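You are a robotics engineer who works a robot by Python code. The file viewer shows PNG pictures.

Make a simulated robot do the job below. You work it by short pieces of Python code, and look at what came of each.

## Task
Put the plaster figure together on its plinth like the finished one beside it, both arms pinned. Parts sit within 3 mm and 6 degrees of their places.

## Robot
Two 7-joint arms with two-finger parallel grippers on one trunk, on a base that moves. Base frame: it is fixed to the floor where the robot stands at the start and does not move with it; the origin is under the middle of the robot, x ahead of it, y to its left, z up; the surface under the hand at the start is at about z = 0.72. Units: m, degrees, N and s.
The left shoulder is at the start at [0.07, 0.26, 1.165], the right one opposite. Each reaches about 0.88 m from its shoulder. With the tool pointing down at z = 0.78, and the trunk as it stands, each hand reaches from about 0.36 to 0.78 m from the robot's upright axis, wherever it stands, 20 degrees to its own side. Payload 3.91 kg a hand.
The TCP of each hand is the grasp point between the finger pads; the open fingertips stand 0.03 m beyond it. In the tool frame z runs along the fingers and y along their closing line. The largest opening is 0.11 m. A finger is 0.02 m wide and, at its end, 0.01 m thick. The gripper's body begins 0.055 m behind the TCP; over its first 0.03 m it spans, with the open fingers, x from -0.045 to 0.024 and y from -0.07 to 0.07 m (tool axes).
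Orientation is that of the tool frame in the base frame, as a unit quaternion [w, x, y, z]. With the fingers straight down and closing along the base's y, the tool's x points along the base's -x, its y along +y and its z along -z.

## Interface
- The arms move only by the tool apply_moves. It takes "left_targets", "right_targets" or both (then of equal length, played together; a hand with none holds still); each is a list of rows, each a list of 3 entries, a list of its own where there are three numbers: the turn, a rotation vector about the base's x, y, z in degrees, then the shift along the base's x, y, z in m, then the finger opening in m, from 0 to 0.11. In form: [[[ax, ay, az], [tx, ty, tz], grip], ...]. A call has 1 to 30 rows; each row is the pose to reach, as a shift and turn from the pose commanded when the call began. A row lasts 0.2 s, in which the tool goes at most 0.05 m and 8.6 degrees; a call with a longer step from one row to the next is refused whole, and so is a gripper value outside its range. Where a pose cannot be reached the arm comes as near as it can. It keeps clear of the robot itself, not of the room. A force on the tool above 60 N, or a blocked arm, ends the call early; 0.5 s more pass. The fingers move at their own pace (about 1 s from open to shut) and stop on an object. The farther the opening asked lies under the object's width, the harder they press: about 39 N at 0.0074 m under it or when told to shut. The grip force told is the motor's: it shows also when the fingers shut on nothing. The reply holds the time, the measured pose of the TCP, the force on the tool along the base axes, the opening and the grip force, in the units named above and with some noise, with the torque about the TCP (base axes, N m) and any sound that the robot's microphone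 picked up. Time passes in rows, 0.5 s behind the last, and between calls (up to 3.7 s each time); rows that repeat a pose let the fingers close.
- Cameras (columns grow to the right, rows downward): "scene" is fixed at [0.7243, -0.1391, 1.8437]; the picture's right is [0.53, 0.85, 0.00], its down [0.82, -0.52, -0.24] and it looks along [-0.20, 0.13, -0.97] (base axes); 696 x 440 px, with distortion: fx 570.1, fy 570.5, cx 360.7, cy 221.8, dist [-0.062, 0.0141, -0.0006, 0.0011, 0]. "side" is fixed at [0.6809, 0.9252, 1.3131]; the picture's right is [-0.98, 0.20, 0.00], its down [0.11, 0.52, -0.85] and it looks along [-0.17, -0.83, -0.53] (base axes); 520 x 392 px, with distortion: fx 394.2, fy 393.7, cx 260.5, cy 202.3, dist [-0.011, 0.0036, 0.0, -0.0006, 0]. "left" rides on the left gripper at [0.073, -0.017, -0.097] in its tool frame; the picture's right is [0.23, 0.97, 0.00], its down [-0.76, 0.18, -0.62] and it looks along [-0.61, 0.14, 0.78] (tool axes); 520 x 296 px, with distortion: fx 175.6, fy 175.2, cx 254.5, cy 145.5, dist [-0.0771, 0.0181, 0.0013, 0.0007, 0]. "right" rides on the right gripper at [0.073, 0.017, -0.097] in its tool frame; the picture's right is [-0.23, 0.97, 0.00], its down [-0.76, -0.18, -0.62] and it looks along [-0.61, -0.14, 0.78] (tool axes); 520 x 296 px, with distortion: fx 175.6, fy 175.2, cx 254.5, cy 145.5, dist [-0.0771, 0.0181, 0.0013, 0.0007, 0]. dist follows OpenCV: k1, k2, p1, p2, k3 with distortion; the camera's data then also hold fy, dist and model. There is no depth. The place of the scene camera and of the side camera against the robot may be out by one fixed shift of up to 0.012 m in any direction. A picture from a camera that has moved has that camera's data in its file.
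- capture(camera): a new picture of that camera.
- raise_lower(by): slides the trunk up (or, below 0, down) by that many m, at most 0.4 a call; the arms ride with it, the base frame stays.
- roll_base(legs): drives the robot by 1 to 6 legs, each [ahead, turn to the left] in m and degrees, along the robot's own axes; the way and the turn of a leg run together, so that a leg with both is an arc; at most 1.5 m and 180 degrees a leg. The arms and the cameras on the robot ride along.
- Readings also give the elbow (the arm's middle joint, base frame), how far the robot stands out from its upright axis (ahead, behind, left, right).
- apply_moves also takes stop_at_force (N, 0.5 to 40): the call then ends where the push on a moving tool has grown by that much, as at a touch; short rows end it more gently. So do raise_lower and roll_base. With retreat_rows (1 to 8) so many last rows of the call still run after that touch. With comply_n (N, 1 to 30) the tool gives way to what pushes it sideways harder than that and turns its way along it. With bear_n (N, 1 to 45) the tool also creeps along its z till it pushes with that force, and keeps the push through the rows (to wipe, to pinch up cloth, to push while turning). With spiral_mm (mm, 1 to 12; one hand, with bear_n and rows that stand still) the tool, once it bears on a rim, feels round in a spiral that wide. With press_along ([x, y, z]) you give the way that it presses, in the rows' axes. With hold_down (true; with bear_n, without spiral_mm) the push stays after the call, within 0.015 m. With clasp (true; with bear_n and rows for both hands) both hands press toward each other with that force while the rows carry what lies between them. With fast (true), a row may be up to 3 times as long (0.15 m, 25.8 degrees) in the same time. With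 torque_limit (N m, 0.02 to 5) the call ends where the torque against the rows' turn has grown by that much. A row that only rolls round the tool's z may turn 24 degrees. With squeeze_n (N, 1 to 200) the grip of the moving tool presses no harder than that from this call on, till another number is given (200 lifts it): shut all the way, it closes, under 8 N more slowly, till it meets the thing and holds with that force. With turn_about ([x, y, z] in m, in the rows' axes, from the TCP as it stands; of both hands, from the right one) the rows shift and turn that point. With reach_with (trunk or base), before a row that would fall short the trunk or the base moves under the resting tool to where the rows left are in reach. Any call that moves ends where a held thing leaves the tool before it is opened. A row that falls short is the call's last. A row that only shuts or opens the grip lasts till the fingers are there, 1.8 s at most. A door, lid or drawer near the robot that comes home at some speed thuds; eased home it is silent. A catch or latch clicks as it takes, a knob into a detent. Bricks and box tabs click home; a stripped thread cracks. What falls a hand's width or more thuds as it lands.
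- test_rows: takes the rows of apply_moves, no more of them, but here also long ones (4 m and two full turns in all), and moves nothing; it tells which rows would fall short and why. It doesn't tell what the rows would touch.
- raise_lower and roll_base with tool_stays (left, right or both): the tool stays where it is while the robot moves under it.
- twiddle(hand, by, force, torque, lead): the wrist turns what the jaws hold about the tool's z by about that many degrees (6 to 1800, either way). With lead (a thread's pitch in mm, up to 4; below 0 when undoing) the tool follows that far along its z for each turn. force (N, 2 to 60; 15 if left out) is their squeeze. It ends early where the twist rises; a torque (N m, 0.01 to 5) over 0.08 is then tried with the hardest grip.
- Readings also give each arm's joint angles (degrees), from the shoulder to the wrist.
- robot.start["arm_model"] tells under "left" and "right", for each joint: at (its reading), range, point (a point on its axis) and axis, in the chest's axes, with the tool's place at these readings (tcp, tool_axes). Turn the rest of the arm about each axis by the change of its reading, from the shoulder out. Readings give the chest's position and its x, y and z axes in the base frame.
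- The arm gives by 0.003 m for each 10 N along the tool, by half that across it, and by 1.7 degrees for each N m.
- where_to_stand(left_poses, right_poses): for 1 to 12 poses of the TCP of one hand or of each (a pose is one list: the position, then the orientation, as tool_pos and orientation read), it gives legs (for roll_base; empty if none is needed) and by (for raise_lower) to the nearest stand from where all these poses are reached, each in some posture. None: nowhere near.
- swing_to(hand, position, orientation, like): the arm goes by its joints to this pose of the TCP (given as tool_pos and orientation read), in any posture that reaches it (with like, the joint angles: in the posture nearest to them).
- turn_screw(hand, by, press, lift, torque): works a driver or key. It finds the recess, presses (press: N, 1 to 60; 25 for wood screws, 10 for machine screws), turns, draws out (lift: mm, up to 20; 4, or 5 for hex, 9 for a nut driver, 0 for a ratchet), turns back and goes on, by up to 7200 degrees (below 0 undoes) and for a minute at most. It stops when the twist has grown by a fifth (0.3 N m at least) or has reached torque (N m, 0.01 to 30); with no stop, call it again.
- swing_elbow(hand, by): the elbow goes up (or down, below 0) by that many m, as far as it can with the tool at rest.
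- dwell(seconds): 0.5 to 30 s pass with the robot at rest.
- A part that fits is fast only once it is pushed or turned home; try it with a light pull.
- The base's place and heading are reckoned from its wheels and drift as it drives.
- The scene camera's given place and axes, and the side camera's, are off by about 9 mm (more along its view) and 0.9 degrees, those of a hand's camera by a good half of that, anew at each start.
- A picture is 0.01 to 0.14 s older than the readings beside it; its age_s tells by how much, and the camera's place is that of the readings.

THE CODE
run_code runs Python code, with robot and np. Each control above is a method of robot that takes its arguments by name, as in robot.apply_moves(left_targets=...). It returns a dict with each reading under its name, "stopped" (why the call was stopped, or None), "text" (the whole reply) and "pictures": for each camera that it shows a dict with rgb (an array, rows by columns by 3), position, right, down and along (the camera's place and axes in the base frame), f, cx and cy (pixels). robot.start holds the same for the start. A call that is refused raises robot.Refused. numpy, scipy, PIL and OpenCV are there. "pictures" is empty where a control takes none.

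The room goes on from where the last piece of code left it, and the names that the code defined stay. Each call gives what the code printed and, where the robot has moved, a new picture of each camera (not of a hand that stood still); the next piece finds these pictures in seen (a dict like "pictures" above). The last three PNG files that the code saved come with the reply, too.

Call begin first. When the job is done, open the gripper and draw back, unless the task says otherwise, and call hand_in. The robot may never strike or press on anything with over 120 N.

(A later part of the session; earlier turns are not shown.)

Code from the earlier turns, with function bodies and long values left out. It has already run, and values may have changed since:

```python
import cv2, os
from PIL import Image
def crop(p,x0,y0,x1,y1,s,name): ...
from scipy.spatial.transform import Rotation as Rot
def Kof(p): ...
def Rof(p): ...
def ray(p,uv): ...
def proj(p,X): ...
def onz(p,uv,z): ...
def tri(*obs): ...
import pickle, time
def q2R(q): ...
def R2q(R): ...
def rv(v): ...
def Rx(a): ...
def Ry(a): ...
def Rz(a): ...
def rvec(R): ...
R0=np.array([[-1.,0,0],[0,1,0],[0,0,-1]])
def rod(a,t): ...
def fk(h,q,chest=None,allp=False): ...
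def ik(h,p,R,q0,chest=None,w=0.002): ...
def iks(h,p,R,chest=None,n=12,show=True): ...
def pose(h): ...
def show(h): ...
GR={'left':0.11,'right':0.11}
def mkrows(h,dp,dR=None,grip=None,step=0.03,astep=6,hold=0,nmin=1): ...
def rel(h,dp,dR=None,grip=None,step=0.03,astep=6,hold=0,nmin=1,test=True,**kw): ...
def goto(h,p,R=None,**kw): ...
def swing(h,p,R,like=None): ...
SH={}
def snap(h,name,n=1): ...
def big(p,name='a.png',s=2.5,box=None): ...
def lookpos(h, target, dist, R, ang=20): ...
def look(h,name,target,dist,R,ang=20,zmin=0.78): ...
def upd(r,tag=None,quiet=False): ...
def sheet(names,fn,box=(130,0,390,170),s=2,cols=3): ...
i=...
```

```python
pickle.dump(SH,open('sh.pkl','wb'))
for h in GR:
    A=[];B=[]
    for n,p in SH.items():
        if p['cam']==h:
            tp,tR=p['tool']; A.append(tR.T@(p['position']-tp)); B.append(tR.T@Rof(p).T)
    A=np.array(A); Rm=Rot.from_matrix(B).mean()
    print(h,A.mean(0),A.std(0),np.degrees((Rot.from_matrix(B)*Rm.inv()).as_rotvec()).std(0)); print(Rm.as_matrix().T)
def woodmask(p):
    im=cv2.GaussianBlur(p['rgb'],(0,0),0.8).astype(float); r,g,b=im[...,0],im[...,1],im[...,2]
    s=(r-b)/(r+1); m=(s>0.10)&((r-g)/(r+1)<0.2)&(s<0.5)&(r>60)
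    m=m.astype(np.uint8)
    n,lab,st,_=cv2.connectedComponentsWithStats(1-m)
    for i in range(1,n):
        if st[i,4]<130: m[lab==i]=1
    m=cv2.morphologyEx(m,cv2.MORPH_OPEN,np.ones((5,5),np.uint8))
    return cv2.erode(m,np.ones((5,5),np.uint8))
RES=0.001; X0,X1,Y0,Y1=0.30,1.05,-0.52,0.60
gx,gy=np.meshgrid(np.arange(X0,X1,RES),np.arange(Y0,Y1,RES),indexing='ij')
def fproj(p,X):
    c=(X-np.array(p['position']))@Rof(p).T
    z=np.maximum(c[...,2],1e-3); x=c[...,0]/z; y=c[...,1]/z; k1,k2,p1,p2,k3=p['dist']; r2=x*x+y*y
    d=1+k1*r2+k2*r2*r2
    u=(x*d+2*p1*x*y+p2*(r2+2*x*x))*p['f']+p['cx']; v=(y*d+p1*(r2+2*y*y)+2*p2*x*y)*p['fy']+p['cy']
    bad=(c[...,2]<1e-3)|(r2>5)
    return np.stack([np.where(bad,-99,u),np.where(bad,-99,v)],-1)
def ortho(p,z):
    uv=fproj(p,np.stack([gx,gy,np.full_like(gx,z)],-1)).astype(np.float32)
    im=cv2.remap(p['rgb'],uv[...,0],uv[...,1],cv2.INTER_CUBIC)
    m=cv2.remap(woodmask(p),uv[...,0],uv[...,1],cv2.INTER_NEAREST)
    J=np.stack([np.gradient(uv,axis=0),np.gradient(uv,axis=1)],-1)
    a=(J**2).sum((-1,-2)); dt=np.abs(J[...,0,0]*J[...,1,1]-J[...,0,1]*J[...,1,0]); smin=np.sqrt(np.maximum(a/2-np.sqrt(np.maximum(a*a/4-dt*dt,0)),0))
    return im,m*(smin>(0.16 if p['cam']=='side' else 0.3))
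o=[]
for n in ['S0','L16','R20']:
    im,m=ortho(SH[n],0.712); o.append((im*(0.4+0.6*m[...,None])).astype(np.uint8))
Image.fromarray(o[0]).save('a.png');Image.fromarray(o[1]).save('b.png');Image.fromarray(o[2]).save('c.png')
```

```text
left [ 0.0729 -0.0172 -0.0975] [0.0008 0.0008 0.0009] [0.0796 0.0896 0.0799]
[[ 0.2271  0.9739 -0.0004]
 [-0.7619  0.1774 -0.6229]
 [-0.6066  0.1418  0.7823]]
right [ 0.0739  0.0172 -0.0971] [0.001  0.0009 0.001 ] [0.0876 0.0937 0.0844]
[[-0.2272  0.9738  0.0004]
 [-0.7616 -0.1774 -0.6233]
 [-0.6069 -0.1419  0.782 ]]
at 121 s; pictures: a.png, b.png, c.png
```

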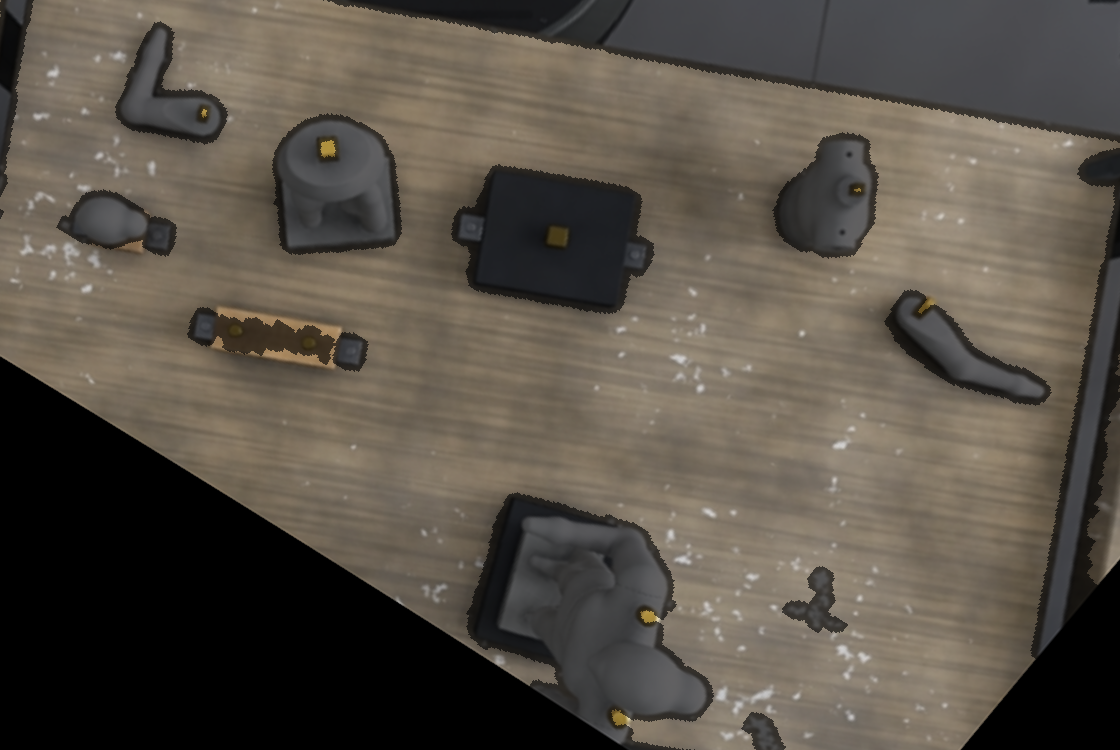

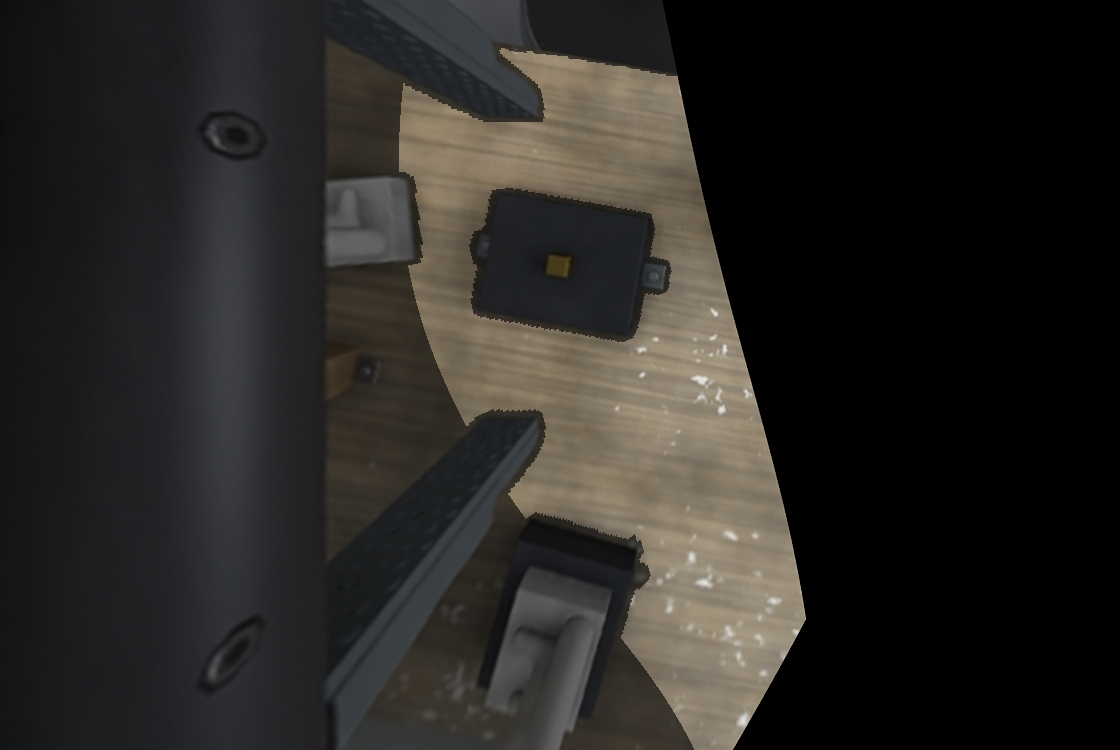

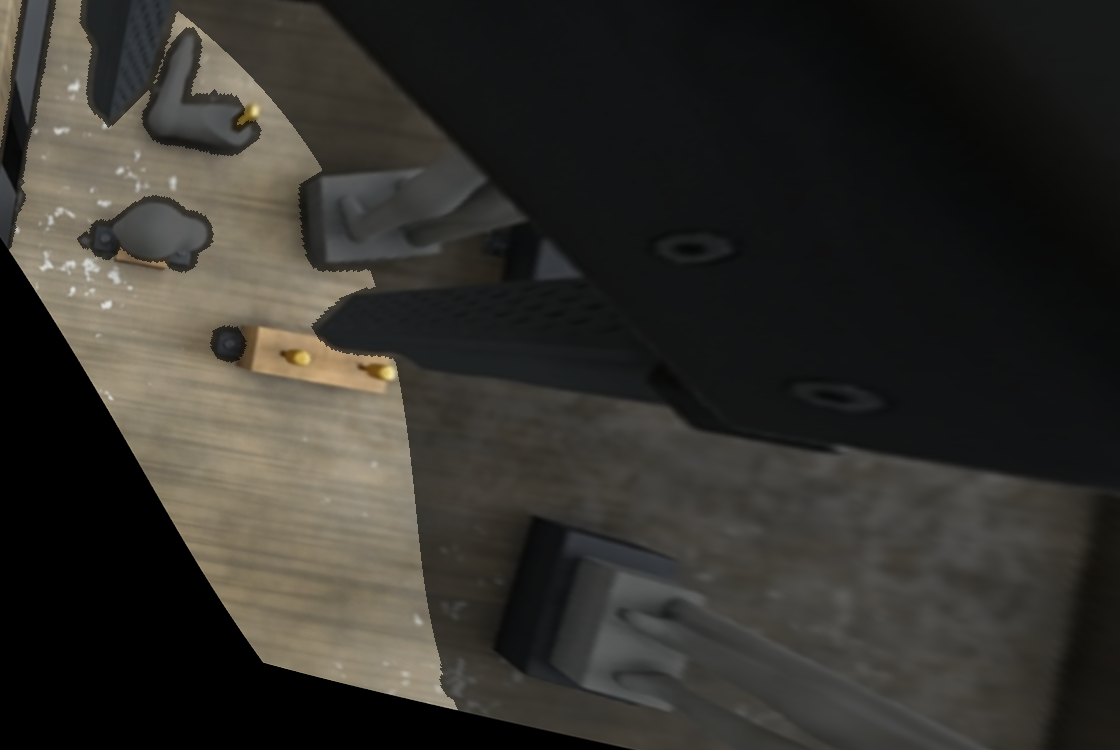

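```python
from scipy import ndimage as ndi
from scipy.sparse import lil_matrix
MNT={'left':(np.array([0.0729,-0.0172,-0.0975]),Rot.from_matrix(np.array([[0.2271,0.9739,-0.0004],[-0.7619,0.1774,-0.6229],[-0.6066,0.1418,0.7823]]).T).as_matrix()),
     'right':(np.array([0.0739,0.0172,-0.0971]),Rot.from_matrix(np.array([[-0.2272,0.9738,0.0004],[-0.7616,-0.1774,-0.6233],[-0.6069,-0.1419,0.782]]).T).as_matrix())}
def basepose(p):
    # nominal camera pose, mean of picture's data and tool reading
    c=np.array(p['position'],float); Rc=Rot.from_matrix(Rof(p).T)
    if p['cam'] in GR:
        tp,tR=p['tool']; m,Rm=MNT[p['cam']]
        c=(c+tp+tR@m)/2; Rc=Rot.from_matrix([Rc.as_matrix(),tR@Rm]).mean()
    return c,Rc.as_matrix()
CAL={k:np.zeros(6) for k in('left','right','scene','side')}; PER={}
def cal(n,dc=None,dp=None):
    p=SH[n] if isinstance(n,str) else n
    if 'base' not in p: p['base']=basepose(p)
    c,Rc=p['base']; d=CAL[p['cam']] if dc is None else dc
    e=dp if dp is not None else (PER.get(n,np.zeros(6)) if isinstance(n,str) else np.zeros(6))
    c=c+Rc@d[:3]+e[:3]; Rc=cv2.Rodrigues(e[3:].copy())[0]@Rc@cv2.Rodrigues(d[3:].copy())[0]
    q=dict(p); q.update(position=c,right=Rc[:,0],down=Rc[:,1],along=Rc[:,2]); return q
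poly=np.array([[0.305,-0.475],[0.455,0.585],[1.05,0.50],[1.05,-0.52],[0.6,-0.52]])
TM=np.zeros(gx.shape,np.uint8); cv2.fillPoly(TM,[np.round(np.c_[(poly[:,1]-Y0)/RES,(poly[:,0]-X0)/RES]).astype(np.int32)],1)
def crumbmap(p,z):
    im,m=ortho(p,z); m=m*TM; im=im.astype(np.float32)
    b=im[...,2]; f=b/np.maximum(cv2.medianBlur(b.astype(np.uint8),31).astype(np.float32),20)-1
    sat=(im[...,0]-im[...,2])/(im[...,0]+1)
    f=np.clip(f-0.12,0,1)*(sat<0.22)
    return cv2.GaussianBlur((f*m).astype(np.float32),(0,0),1.3),m
ZT=0.712
names=[n for n in SH]
CM={n:crumbmap(cal(n),ZT) for n in names}
ref=CM['S0'][0]
OFF={}
for n in names:
    f=CM[n][0]
    cc=cv2.matchTemplate(np.pad(ref,45),f,cv2.TM_CCORR); i,j=np.unravel_index(cc.argmax(),cc.shape)
    sh=np.roll(ref,(45-i,45-j),(0,1))*CM[n][1]
    OFF[n]=(i-45,j-45); print(n,OFF[n],round(float(cc.max()/np.sqrt((f*f).sum()*(sh*sh).sum()+1e-9)),2),end=' | ')
```

```text
L0 (np.int64(-20), np.int64(-20)) 0.87 | R0 (np.int64(-15), np.int64(-26)) 0.93 | S0 (np.int64(0), np.int64(0)) 1.0 | D0 (np.int64(-21), np.int64(-6)) 0.59 | L1 (np.int64(-19), np.int64(-17)) 0.82 | L2 (np.int64(45), np.int64(5)) 0.34 | L3 (np.int64(-24), np.int64(-19)) 0.61 | L4 (np.int64(-19), np.int64(-16)) 0.93 | L5 (np.int64(-18), np.int64(-13)) 0.85 | L6 (np.int64(-25), np.int64(-17)) 0.75 | L7 (np.int64(-26), np.int64(-15)) 0.8 | L8 (np.int64(-26), np.int64(-13)) 0.79 | L9 (np.int64(-26), np.int64(-11)) 0.67 | L10 (np.int64(44), np.int64(-42)) 0.34 | L11 (np.int64(-22), np.int64(-11)) 0.53 | L12 (np.int64(-22), np.int64(-10)) 0.72 | L13 (np.int64(-24), np.int64(-13)) 0.7 | L14 (np.int64(-16), np.int64(-15)) 0.66 | L15 (np.int64(-18), np.int64(-19)) 0.86 | L16 (np.int64(-22), np.int64(-22)) 0.84 | L17 (np.int64(-9), np.int64(36)) 0.34 | L18 (np.int64(-21), np.int64(-23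)) 0.75 | L19 (np.int64(43), np.int64(-4)) 0.22 | L20 (np.int64(-26), np.int64(-24)) 0.19 | L21 (np.int64(-28), np.int64(-20)) 0.59 | L22 (np.int64(-28), np.int64(-17)) 0.78 | L23 (np.int64(-27), np.int64(-14)) 0.82 | L24 (np.int64(-28), np.int64(-21)) 0.44 | L25 (np.int64(-24), np.int64(-18)) 0.83 | R1 (np.int64(-15), np.int64(-25)) 0.52 | R2 (np.int64(-16), np.int64(-22)) 0.11 | R3 (np.int64(-19), np.int64(-27)) 0.6 | R4 (np.int64(14), np.int64(16)) 0.5 | R5 (np.int64(-19), np.int64(-12)) 0.82 | R6 (np.int64(-25), np.int64(-12)) 0.47 | R7 (np.int64(-17), np.int64(-21)) 0.79 | R8 (np.int64(-20), np.int64(-25)) 0.9 | R9 (np.int64(-21), np.int64(-25)) 0.83 | R10 (np.int64(-23), np.int64(-26)) 0.89 | R11 (np.int64(-28), np.int64(-26)) 0.7 | R12 (np.int64(-20), np.int64(-20)) 0.92 | R13 (np.int64(-17), np.int64(-22)) 0.87 | R14 (np.int64(-19), np.int64(-18)) 0.73 | R15 (np.int64(-17), np.int64(-26)) 0.88 | R16 (np.int64(-19), np.int64(-28)) 0.89 | R17 (np.int64(19), np.int64(-37)) 0.62 | R18 (np.int64(-10), np.int64(-16)) 0.6 | R19 (np.int64(-14), np.int64(-14)) 0.44 | R20 (np.int64(-16), np.int64(-20)) 0.93 |
at 121 s; pictures: none, as the robot has not moved
```

```python
def blobs(n,z):
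    p=cal(n); f,m=crumbmap(p,z); mm=cv2.erode(m.astype(np.uint8),np.ones((5,5),np.uint8))
    lab,k=ndi.label(f>0.035); out=[]
    for i,sl in enumerate(ndi.find_objects(lab)):
        w=(lab[sl]==i+1); a=w.sum()
        if a<8 or a>350 or f[sl][w].max()<0.08 or not mm[sl][w].all(): continue
        ww=(f[sl]-0.035)*w; X=np.array([(gx[sl]*ww).sum(),(gy[sl]*ww).sum(),z*ww.sum()])/ww.sum()
        out.append((fproj(p,X),a))
    return out
BL={n:blobs(n,ZT) for n in names}
def cluster(use,shift,rad):
    pts=[]
    for n in use:
        p=cal(n)
        for uv,a in BL[n]: pts.append((n,uv,onz(p,uv,ZT)[:2]+shift.get(n,0),a))
    XY=np.array([q[2] for q in pts]); used=np.zeros(len(pts),bool); tr=[]
    Dm=np.linalg.norm(XY[:,None]-XY[None],axis=-1)
    for i in np.argsort(-(Dm<rad*0.7).sum(1)):
        if used[i]: continue
        js=[j for j in np.argsort(Dm[i]) if Dm[i,j]<rad and not used[j]]
        seen_=set(); t=[]
        for j in js:
            if pts[j][0] not in seen_: seen_.add(pts[j][0]); t.append(j)
        used[js]=True
        if len(t)>=3: tr.append([(pts[j][0],pts[j][1]) for j in t])
    return tr
def BA(tr,extra=[],per=True):
    global ZT
    cams=list(CAL); ims=sorted({n for t in tr+extra for n,_ in t if SH[n]['cam'] in GR})
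    allt=tr+extra
    X=np.array([np.median([onz(cal(n),uv,ZT) for n,uv in t],0) for t in tr]+[tri(*[(cal(n),uv) for n,uv in t])[0] for t in extra])
    ob={}
    for k,t in enumerate(allt):
        for n,uv in t: ob.setdefault(n,[]).append((k,*uv))
    ob={n:np.array(v) for n,v in ob.items()}
    nc=24+1; ni=6*len(ims); nt=len(tr)
    x0=np.r_[np.concatenate([CAL[c] for c in cams]),ZT,np.concatenate([PER.get(n,np.zeros(6)) for n in ims]),X.ravel()]
    sc=np.r_[[0.004]*3+[0.008]*3,[0.004]*3+[0.008]*3,[0.012]*3+[0.015]*3,[0.012]*3+[0.015]*3]
    sp=np.tile([0.0005]*3+[0.0012]*3,len(ims))
    def f(x,raw=False):
        X=x[nc+ni:].reshape(-1,3); rs=[]
        for n,o in ob.items():
            c=cams.index(SH[n]['cam']); dp=x[nc+6*ims.index(n):][:6] if n in ims else np.zeros(6)
            e=(fproj(cal(n,x[6*c:6*c+6],dp),X[o[:,0].astype(int)])-o[:,1:])
            rs.append(e if raw else (e/0.4/(1+(e**2).sum(1,keepdims=True)/0.5)**0.35).ravel())
        if raw: return rs
        return np.concatenate(rs+[x[:24]/sc,x[nc:nc+ni]/sp,(X[:nt,2]-x[24])/0.0001])
    m=len(f(x0)); Sp=lil_matrix((m,len(x0)),dtype=int); r=0
    for n,o in ob.items():
        c=cams.index(SH[n]['cam'])
        for k in o[:,0].astype(int):
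            Sp[r:r+2,6*c:6*c+6]=1; Sp[r:r+2,nc+ni+3*k:nc+ni+3*k+3]=1
            if n in ims: Sp[r:r+2,nc+6*ims.index(n):nc+6*ims.index(n)+6]=1
            r+=2
    for i in range(24): Sp[r,i]=1;r+=1
    for i in range(ni): Sp[r,nc+i]=1;r+=1
    for i in range(nt): Sp[r,24]=1;Sp[r,nc+ni+3*i+2]=1;r+=1
    from scipy.optimize._numdiff import approx_derivative,group_columns
    Sp=Sp.tocsr(); grp=group_columns(Sp); x=x0.copy(); lam=1e-6; c0=(f(x)**2).sum()
    for it in range(30):
        J=approx_derivative(f,x,method='2-point',abs_step=1e-6,sparsity=(Sp,grp)); H=(J.T@J).toarray(); g=J.T@f(x)
        ok=False
        for _ in range(8):
            xn=x-np.linalg.solve(H+lam*np.diag(np.diag(H)),g); c1=(f(xn)**2).sum()
            if c1<c0: ok=True;break
            lam*=10
        if not ok: break
        x=xn; dn=c0-c1; c0=c1; lam=max(lam/10,1e-9)
        if dn<0.05: break
    sd=np.sqrt(np.diag(np.linalg.inv(H)))
    for i,c in enumerate(cams): CAL[c]=x[6*i:6*i+6].copy(); print(c,np.round(CAL[c][:3]*1000,1),np.round(np.degrees(CAL[c][3:]),2),'sd',np.round(sd[6*i:6*i+3]*1000,1),np.round(np.degrees(sd[6*i+3:6*i+6]),2))
    ZT=x[24]
    for i,n in enumerate(ims): PER[n]=x[nc+6*i:][:6].copy()
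    e=np.concatenate([np.linalg.norm(a,axis=1) for a in f(x,True)])
    print('ZT',ZT,sd[24],'n',len(e),'median err',np.median(e),'90%',np.percentile(e,90),'per',np.std([PER[n] for n in ims],0),it)
    return x[nc+ni:].reshape(-1,3)
good=[n for n in names if abs(OFF[n][0]+21)<9 and abs(OFF[n][1]+19)<14 and n not in('L20','R2')]+['S0']
tr=cluster(good,{n:np.array(OFF[n])*RES for n in good},0.004); print(len(tr))
t0=time.time(); BA(tr); print(time.time()-t0)
BL={n:blobs(n,ZT) for n in names}
tr=cluster(names,{},0.003); print(len(tr)); XL=BA(tr)
```

```text
112
left [-0.3  4.5  2.1] [-0.26  0.25 -0.26] sd [0.2 1.7 2.1] [0.06 0.04 0.04]
right [-3.2  2.6  0.3] [ 0.21 -0.3  -0.5 ] sd [0.4 1.7 2.1] [0.07 0.06 0.05]
scene [13.9 -4.6  5.3] [-0.58  0.63 -0.22] sd [2.5 2.7 2.6] [0.13 0.12 0.03]
side [1.7 9.4 8.3] [ 0.37 -0.28  0.22] sd [2.2 3.2 2.2] [0.15 0.14 0.11]
ZT 0.7205188911452687 0.002689444683387837 n 852 median err 0.08139535498041406 90% 0.1803895718797962 per [0.0002 0.0002 0.0002 0.0004 0.0005 0.0005] 15
3.3552234172821045
123
left [-0.3  4.8  2. ] [-0.25  0.25 -0.29] sd [0.2 1.7 2.1] [0.05 0.03 0.03]
right [-3.1  2.8  0.3] [ 0.23 -0.32 -0.47] sd [0.3 1.7 2.1] [0.06 0.05 0.04]
scene [13.4 -6.6  5.1] [-0.67  0.66 -0.22] sd [2.1 2.2 2.6] [0.11 0.1  0.03]
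side [ 1.7 10.6  8.8] [ 0.44 -0.3   0.24] sd [1.7 2.6 1.7] [0.09 0.11 0.06]
ZT 0.7207822425831983 0.0026789460403310044 n 981 median err 0.08501511848600063 90% 0.1941674985024705 per [0.0002 0.0003 0.0002 0.0005 0.0004 0.0006] 3
at 121 s; pictures: none, as the robot has not moved
```

```python
def mkR(z,x):
    z=np.array(z,float); z/=np.linalg.norm(z); x=np.array(x,float); x-=z*(x@z); x/=np.linalg.norm(x)
    return np.c_[x,np.cross(z,x),z]
goto('left',[0.64,0.27,0.98],Rz(-180)@R0)
goto('left',[0.68,0.22,0.90],mkR([0.7,0,-0.7],[0,0,1]),hold=1); snap('left','L26',2); show('left')
goto('left',[0.70,0.20,0.92],mkR([0.7,-0.4,-0.45],[0,0,1]),hold=1); snap('left','L27',2); show('left')
goto('left',[0.70,0.18,1.05],mkR([0.75,-0.6,-0.1],[0,0,1]),hold=1); snap('left','L28',2); show('left')
goto('left',[0.72,0.16,1.16],mkR([0.75,-0.6,-0.1],[0,0,1]),hold=1); snap('left','L29',2); show('left')
goto('left',[0.66,0.05,1.15],mkR([0.95,-0.1,-0.1],[0,0,1]),hold=1); snap('left','L30',2); show('left')
goto('left',[0.66,0.05,1.0],mkR([0.95,-0.1,-0.1],[0,0,1]),hold=1); snap('left','L31',2); show('left')
sheet(['L26','L27','L28'],'a.png',box=(100,0,420,180),s=2,cols=2);sheet(['L29','L30','L31'],'b.png',box=(100,0,420,180),s=2.5,cols=2)
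```

```text
left p [0.6802 0.2205 0.9003] z [ 0.704 -0.002 -0.71 ] y [-0.001 -1.     0.002] F [0.6, 0.3, -0.8] T [-0.01, -0.01, 0.0] open 0.1099 gf 0.1 q [86.2, 26.0, -124.5, 87.2, -27.8, -39.9, -38.2]
left p [0.6986 0.2005 0.9199] z [ 0.763 -0.428 -0.484] y [-0.491 -0.871 -0.005] F [0.2, -1.1, -0.6] T [0.0, 0.03, -0.04] open 0.1099 gf 0.0 q [79.5, 34.7, -125.4, 83.4, 12.6, -19.8, -83.9]
left p [0.7023 0.1784 1.0499] z [ 0.773 -0.625 -0.109] y [-0.629 -0.777  0.001] F [0.2, -0.3, 0.5] T [0.02, -0.05, 0.01] open 0.1099 gf 0.0 q [80.3, 40.6, -119.7, 89.4, 30.8, -10.1, -95.9]
left p [0.7193 0.1618 1.161 ] z [ 0.775 -0.624 -0.101] y [-0.627 -0.779  0.003] F [-0.2, -0.8, 1.1] T [0.04, -0.02, 0.0] open 0.1099 gf 0.1 q [93.8, 41.2, -117.9, 94.8, 19.3, -14.0, -87.6]
left p [0.658  0.0508 1.1487] z [ 0.99  -0.1   -0.103] y [-0.1   -0.995  0.001] F [0.1, 0.5, 0.3] T [0.01, 0.04, -0.04] open 0.1099 gf 0.1 q [91.3, 17.8, -119.2, 107.0, 33.5, -81.5, -96.5]
left p [0.6615 0.0475 1.0005] z [ 0.988 -0.111 -0.105] y [-0.112 -0.994 -0.001] F [0.1, -1.1, 0.5] T [0.02, -0.02, -0.03] open 0.1099 gf 0.1 q [87.2, 4.1, -146.8, 91.8, 46.3, -80.5, -80.2]
at 133 s; pictures: scene, left, side, a.png, b.png
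```

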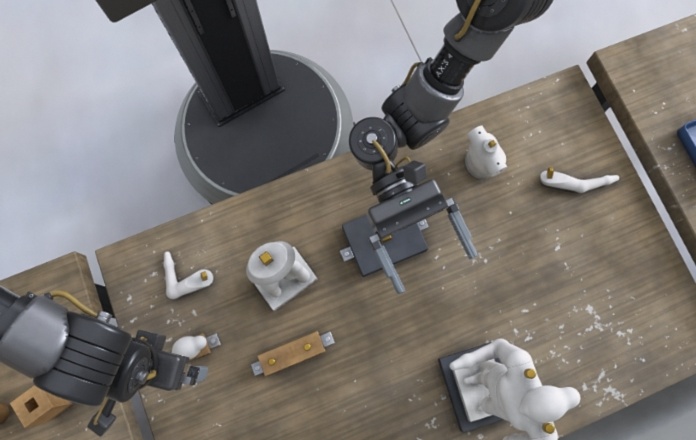

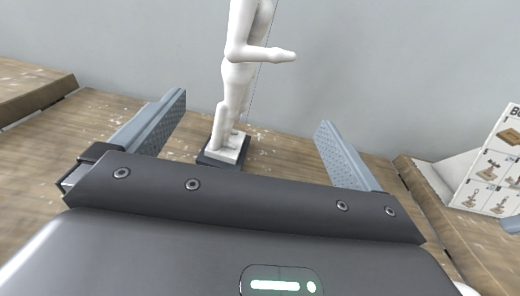

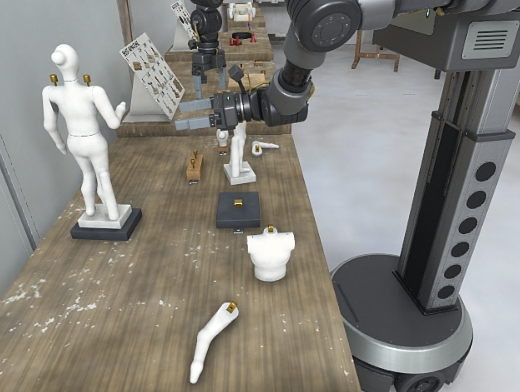

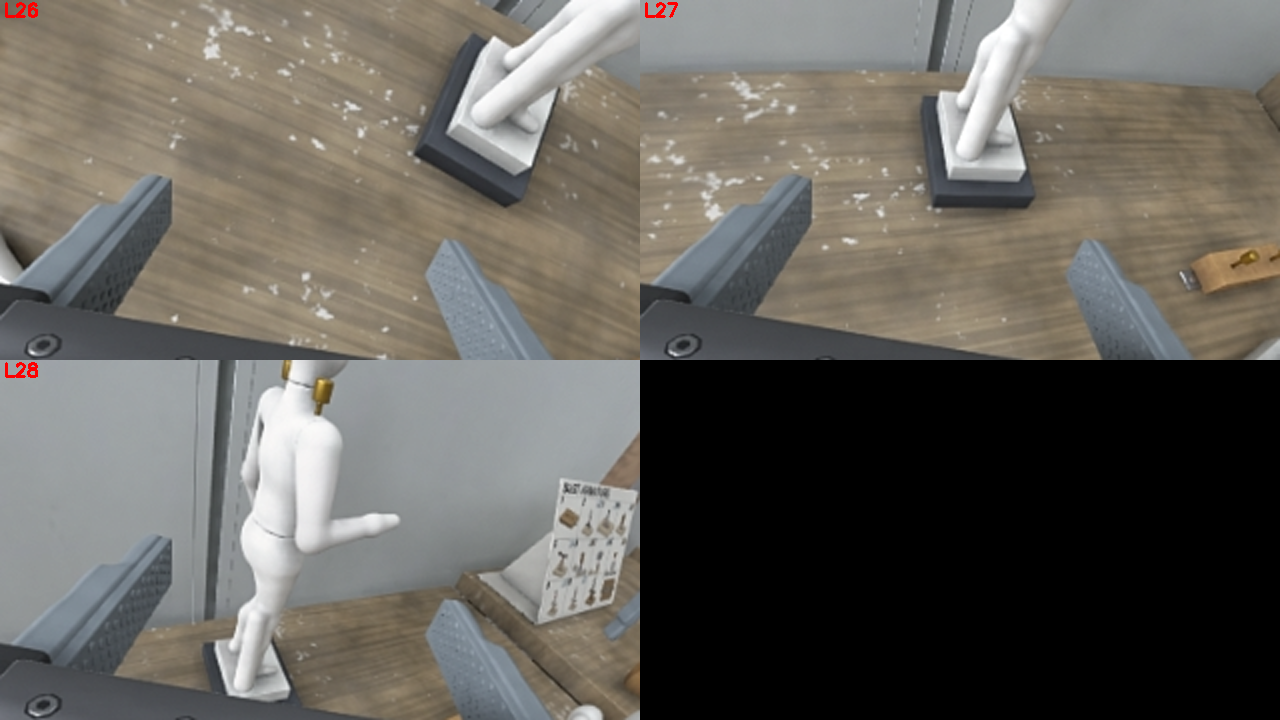

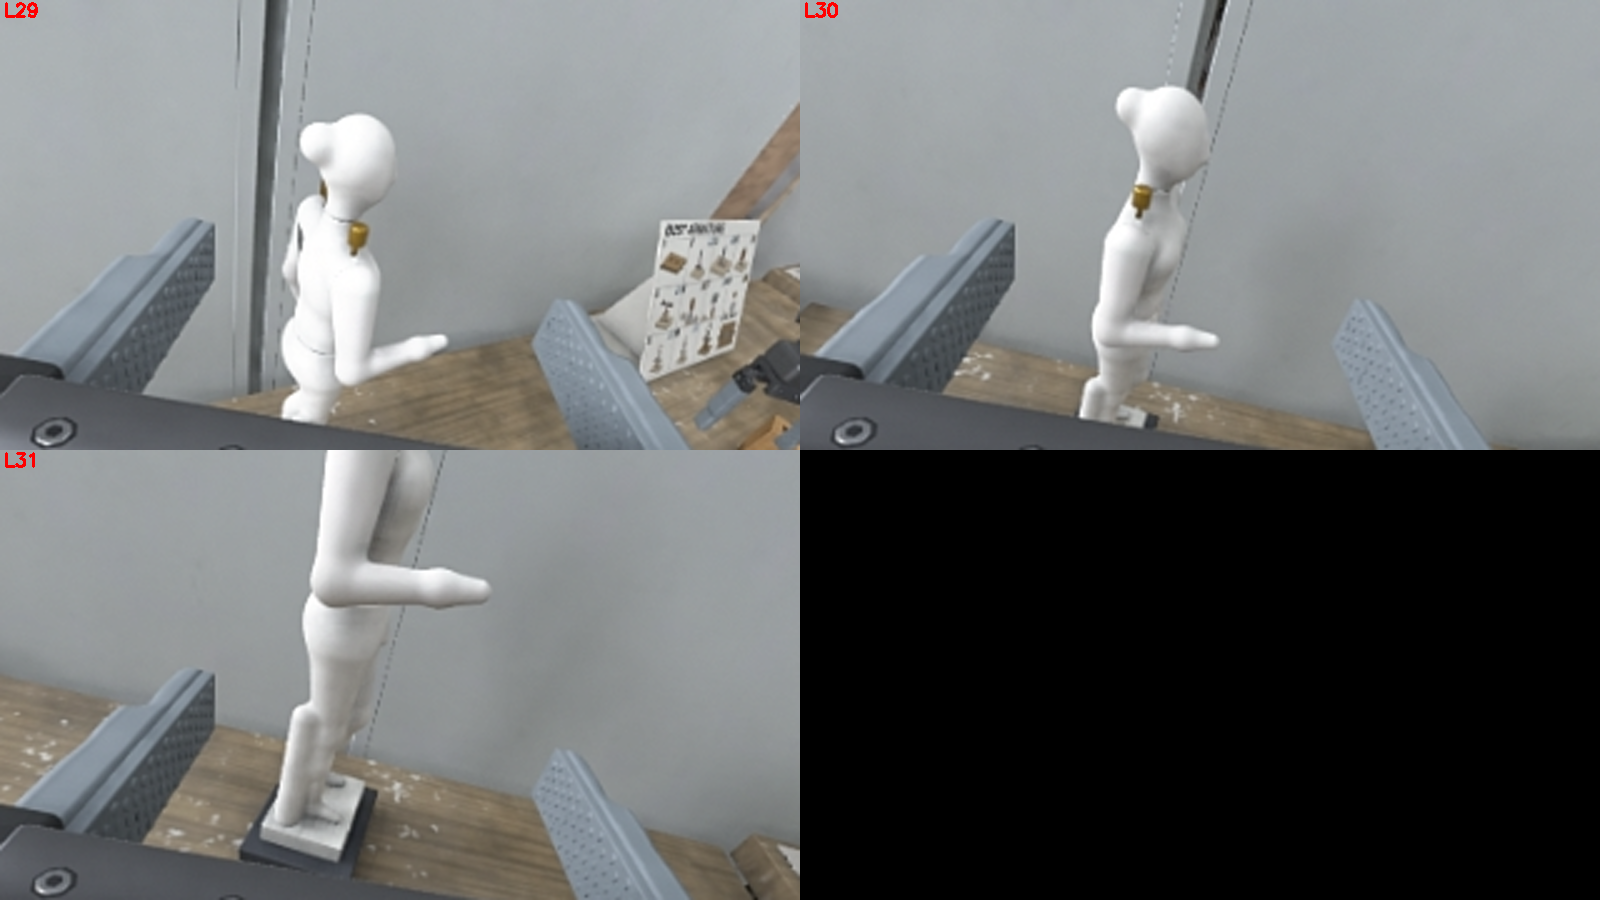

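```python
goto('left',[0.64,0.16,1.05],mkR([0.6,-0.2,-0.7],[0,0,1]))
goto('left',[0.60,0.30,1.0],Rz(-135)@R0)
# torso from +y (tilted), plinth from +y (tilted)
R=mkR([-0.1,-0.6,-0.8],[0,0,1])
goto('left',[0.54,0.36,0.93],R)
look('left','L32',[0.535,0.295,0.79],0.2,R,ang=15,zmin=0.83); show('left')
goto('left',[0.56,0.34,0.97]); snap('left','L33',2)
goto('left',[0.58,0.14,0.93]); snap('left','L34',2); show('left')
goto('left',[0.62,0.28,1.0],Rz(-90)@R0)
R=mkR([0.0,0.55,-0.8],[0,0,1])
goto('left',[0.62,0.28,1.0],Rz(-180)@R0)
goto('left',[0.60,0.22,0.98],Rz(-270)@R0)
R=mkR([0.1,0.5,-0.85],[0,0,1])
goto('left',[0.54,0.22,0.90],R,hold=1); snap('left','L35',2); show('left')
goto('left',[0.60,0.30,0.92],R,hold=1); snap('left','L36',2); show('left')
goto('left',[0.52,0.30,1.02],Rz(-200)@R0)
sheet(['L32','L33','L34','L35','L36'],'a.png',box=(100,0,420,180),s=2,cols=2)
```

```text
left p [0.5406 0.3725 0.8531] z [-0.1   -0.599 -0.794] y [-0.987  0.163  0.001] F [0.1, -0.1, 0.1] T [0.02, -0.04, 0.0] open 0.1099 gf 0.1 q [82.3, 43.8, -129.3, 65.0, -30.0, 46.8, -152.9]
left p [0.5801 0.1403 0.9287] z [-0.1   -0.597 -0.796] y [-0.986  0.164  0.001] F [-0.1, 0.7, 0.0] T [0.0, 0.0, -0.02] open 0.1099 gf 0.1 q [87.3, 28.4, -116.6, 77.9, -34.6, 30.1, -130.2]
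Traceback (most recent call last):
  File "code16", line 9, in <module>
    goto('left',[0.62,0.28,1.0],Rz(-90)@R0)
    ~~~~^^^^^^^^^^^^^^^^^^^^^^^^^^^^^^^^^^^
  File "code5", line 30, in goto
    return rel(h,np.array(p,float)-p0,None if R is None else R@Rc.T,**kw)
  File "code5", line 25, in rel
    if 'short' in t['text']: raise RuntimeError(t['text'])
                             ^^^^^^^^^^^^^^^^^^^^^^^^^^^^^
RuntimeError: left hand would fall short: row 10, 11, 12, 13, 14, 15, 16, 17, 18, 19, 20, 21, 22, 23, 24, 25, 26, 27, 28, 29 (row 10: joint 3, 7 at its end (1 is at the shoulder); short by 0.005 m and 5.0 degrees; another posture of the arm reaches the last pose; with reach_with the robot looks for a place from which the rows are in reach)
at 148 s; pictures: scene, left, side
```

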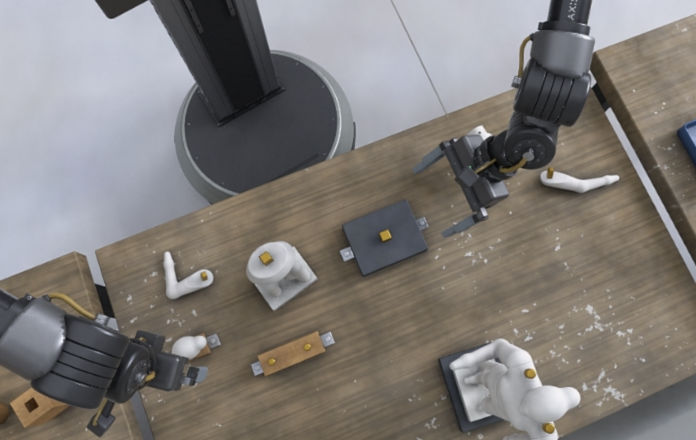

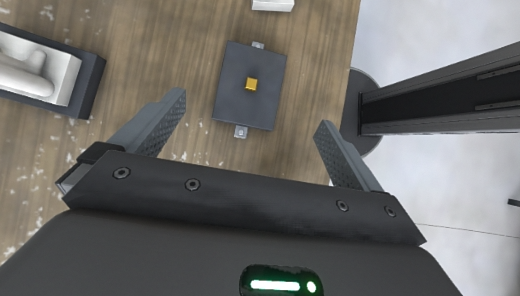

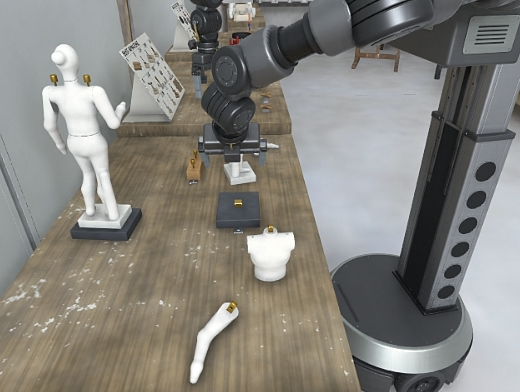

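```python
goto('left',[0.60,0.26,1.0],Rz(-250)@R0)
goto('left',[0.60,0.30,1.0],Rz(-170)@R0)
goto('left',[0.58,0.38,1.0],Rz(-90)@R0)
R=mkR([-0.05,-0.5,-0.85],[0,1,0])
goto('left',[0.55,0.40,0.93],R)
goto('left',[0.55,0.39,0.86],R,hold=1); snap('left','L35',2); show('left')
goto('left',[0.58,0.38,0.97],Rz(-120)@R0)
R=mkR([-0.45,0.0,-0.85],[1,0,0])
goto('left',[0.62,0.30,0.95],R)
goto('left',[0.62,0.29,0.86],R,hold=1); snap('left','L36',2); show('left')
goto('left',[0.55,0.30,1.02],Rz(-180)@R0)
sheet(['L32','L33','L35','L36'],'a.png',box=(100,0,420,180),s=2.5,cols=2)
```

```text
left p [0.5504 0.3887 0.8599] z [-0.055 -0.505 -0.861] y [ 0.998 -0.006 -0.06 ] F [-0.7, -0.5, 0.9] T [-0.01, 0.02, 0.0] open 0.1099 gf 0.1 q [77.8, 45.8, -111.6, 63.2, -50.0, 34.9, 24.3]
Traceback (most recent call last):
  File "code17", line 9, in <module>
    goto('left',[0.62,0.30,0.95],R)
    ~~~~^^^^^^^^^^^^^^^^^^^^^^^^^^^
  File "code5", line 30, in goto
    return rel(h,np.array(p,float)-p0,None if R is None else R@Rc.T,**kw)
  File "code5", line 25, in rel
    if 'short' in t['text']: raise RuntimeError(t['text'])
                             ^^^^^^^^^^^^^^^^^^^^^^^^^^^^^
RuntimeError: left hand would fall short: row 9, 10, 11, 12 (row 9: joint 3 at its end (1 is at the shoulder); short by 0.003 m and 3.0 degrees; another posture of the arm reaches the last pose; with reach_with the robot looks for a place from which the rows are in reach)
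at 162 s; pictures: scene, left, side
```

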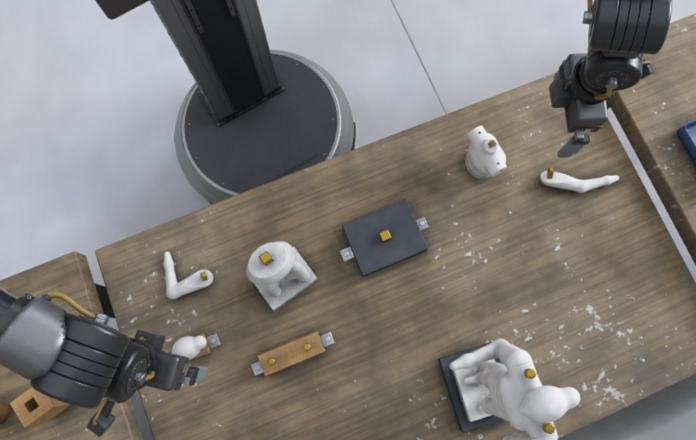

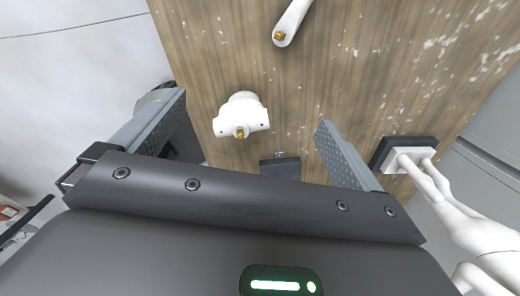

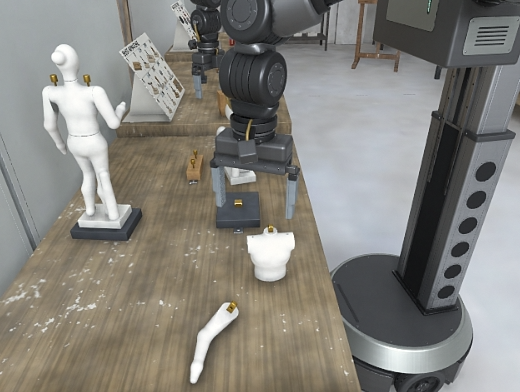

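```python
R=mkR([-0.45,0.1,-0.85],[1,0,0])
goto('right',[0.62,-0.38,0.95],R)
goto('right',[0.63,-0.39,0.86],R,hold=1); snap('right','R21',2); show('right')
goto('right',[0.58,-0.38,0.97],Rz(135)@R0)
R=mkR([0.0,0.5,-0.85],[0,-1,0])
goto('right',[0.50,-0.40,0.96],R,hold=1); snap('right','R22',2); show('right')
goto('right',[0.48,-0.38,0.88],R,hold=1); snap('right','R23',2); show('right')
goto('right',[0.48,-0.40,0.97],Rz(135)@R0)
R=mkR([0.55,0.0,-0.85],[1,0,0])
goto('right',[0.50,-0.39,0.95],R)
goto('right',[0.52,-0.38,0.88],R,hold=1); snap('right','R24',2); show('right')
goto('right',[0.48,-0.40,1.0],Rz(170)@R0)
sheet(['R21','R22','R23','R24'],'a.png',box=(100,0,420,180),s=2.5,cols=2)
names=[n for n in SH]
BL={n:blobs(n,ZT) for n in names}
tr=cluster(names,{},0.003); print(len(tr)); XL=BA(tr)
```

```text
Traceback (most recent call last):
  File "code18", line 2, in <module>
    goto('right',[0.62,-0.38,0.95],R)
    ~~~~^^^^^^^^^^^^^^^^^^^^^^^^^^^^^
  File "code5", line 30, in goto
    return rel(h,np.array(p,float)-p0,None if R is None else R@Rc.T,**kw)
  File "code5", line 25, in rel
    if 'short' in t['text']: raise RuntimeError(t['text'])
                             ^^^^^^^^^^^^^^^^^^^^^^^^^^^^^
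RuntimeError: right hand would fall short: row 8, 9, 10 (row 8: joint 3 at its end (1 is at the shoulder); short by 0.006 m and 7.0 degrees; another posture of the arm reaches the last pose; with reach_with the robot looks for a place from which the rows are in reach)
at 162 s; pictures: scene, side
```

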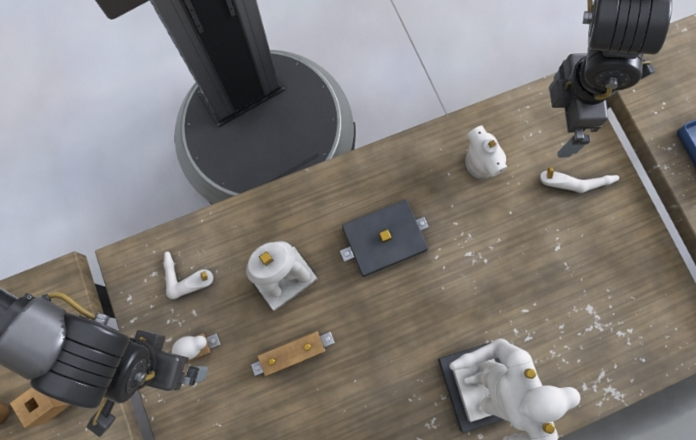

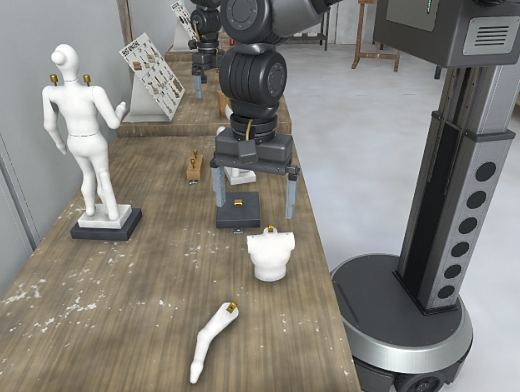

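```python
R=mkR([0.0,0.5,-0.85],[0,-1,0])
goto('right',[0.50,-0.40,0.96],R,hold=1); snap('right','R22',2); show('right')
goto('right',[0.48,-0.38,0.88],R,hold=1); snap('right','R23',2); show('right')
goto('right',[0.48,-0.40,0.97],Rz(135)@R0)
R=mkR([0.55,0.0,-0.85],[1,0,0])
goto('right',[0.50,-0.39,0.95],R)
goto('right',[0.52,-0.38,0.88],R,hold=1); snap('right','R24',2); show('right')
goto('right',[0.48,-0.40,1.0],Rz(170)@R0)
sheet(['R22','R23','R24'],'a.png',box=(100,0,420,180),s=2.5,cols=2)
sheet(['L32','L33','L34','L35'],'b.png',box=(100,0,420,180),s=2.5,cols=2)
names=[n for n in SH]
BL={n:blobs(n,ZT) for n in names}
tr=cluster(names,{},0.003); print(len(tr)); XL=BA(tr)
```

```text
right p [ 0.4996 -0.3973  0.961 ] z [-0.004  0.504 -0.864] y [-1.    -0.002  0.004] F [0.1, -0.2, -0.4] T [0.0, -0.01, 0.03] open 0.11 gf 0.0 q [83.1, 62.4, -96.9, 88.8, -63.1, 24.2, 28.7]
right p [ 0.48   -0.3819  0.8825] z [ 0.001  0.51  -0.86 ] y [-1.     0.003  0.001] F [-0.4, -0.6, 0.0] T [0.04, 0.03, -0.01] open 0.11 gf 0.1 q [72.0, 61.2, -97.0, 88.9, -52.8, 19.2, 28.1]
right p [ 0.5203 -0.3779  0.8803] z [ 0.541  0.002 -0.841] y [ 0.001 -1.    -0.002] F [0.3, 0.5, -0.4] T [-0.02, 0.0, 0.05] open 0.11 gf 0.0 q [77.8, 59.0, -115.1, 110.4, -29.8, -39.6, -56.2]
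145
left [-0.2  4.5  2.3] [-0.22  0.25 -0.29] sd [0.1 0.3 0.3] [0.04 0.02 0.03]
right [-3.1  2.6  0.7] [ 0.25 -0.31 -0.48] sd [0.3 0.4 0.4] [0.06 0.04 0.04]
scene [13.9 -7.   5.4] [-0.7   0.64 -0.22] sd [1.8 1.8 0.6] [0.09 0.08 0.02]
side [ 1.6 10.9  8.7] [ 0.43 -0.3   0.23] sd [1.5 1.2 0.9] [0.08 0.1  0.05]
ZT 0.720276748539768 0.000317221359437504 n 1279 median err 0.08417959803089904 90% 0.18989901981181065 per [0.0003 0.0003 0.0002 0.0005 0.0005 0.0006] 3
at 174 s; pictures: scene, right, side, a.png, b.png
```

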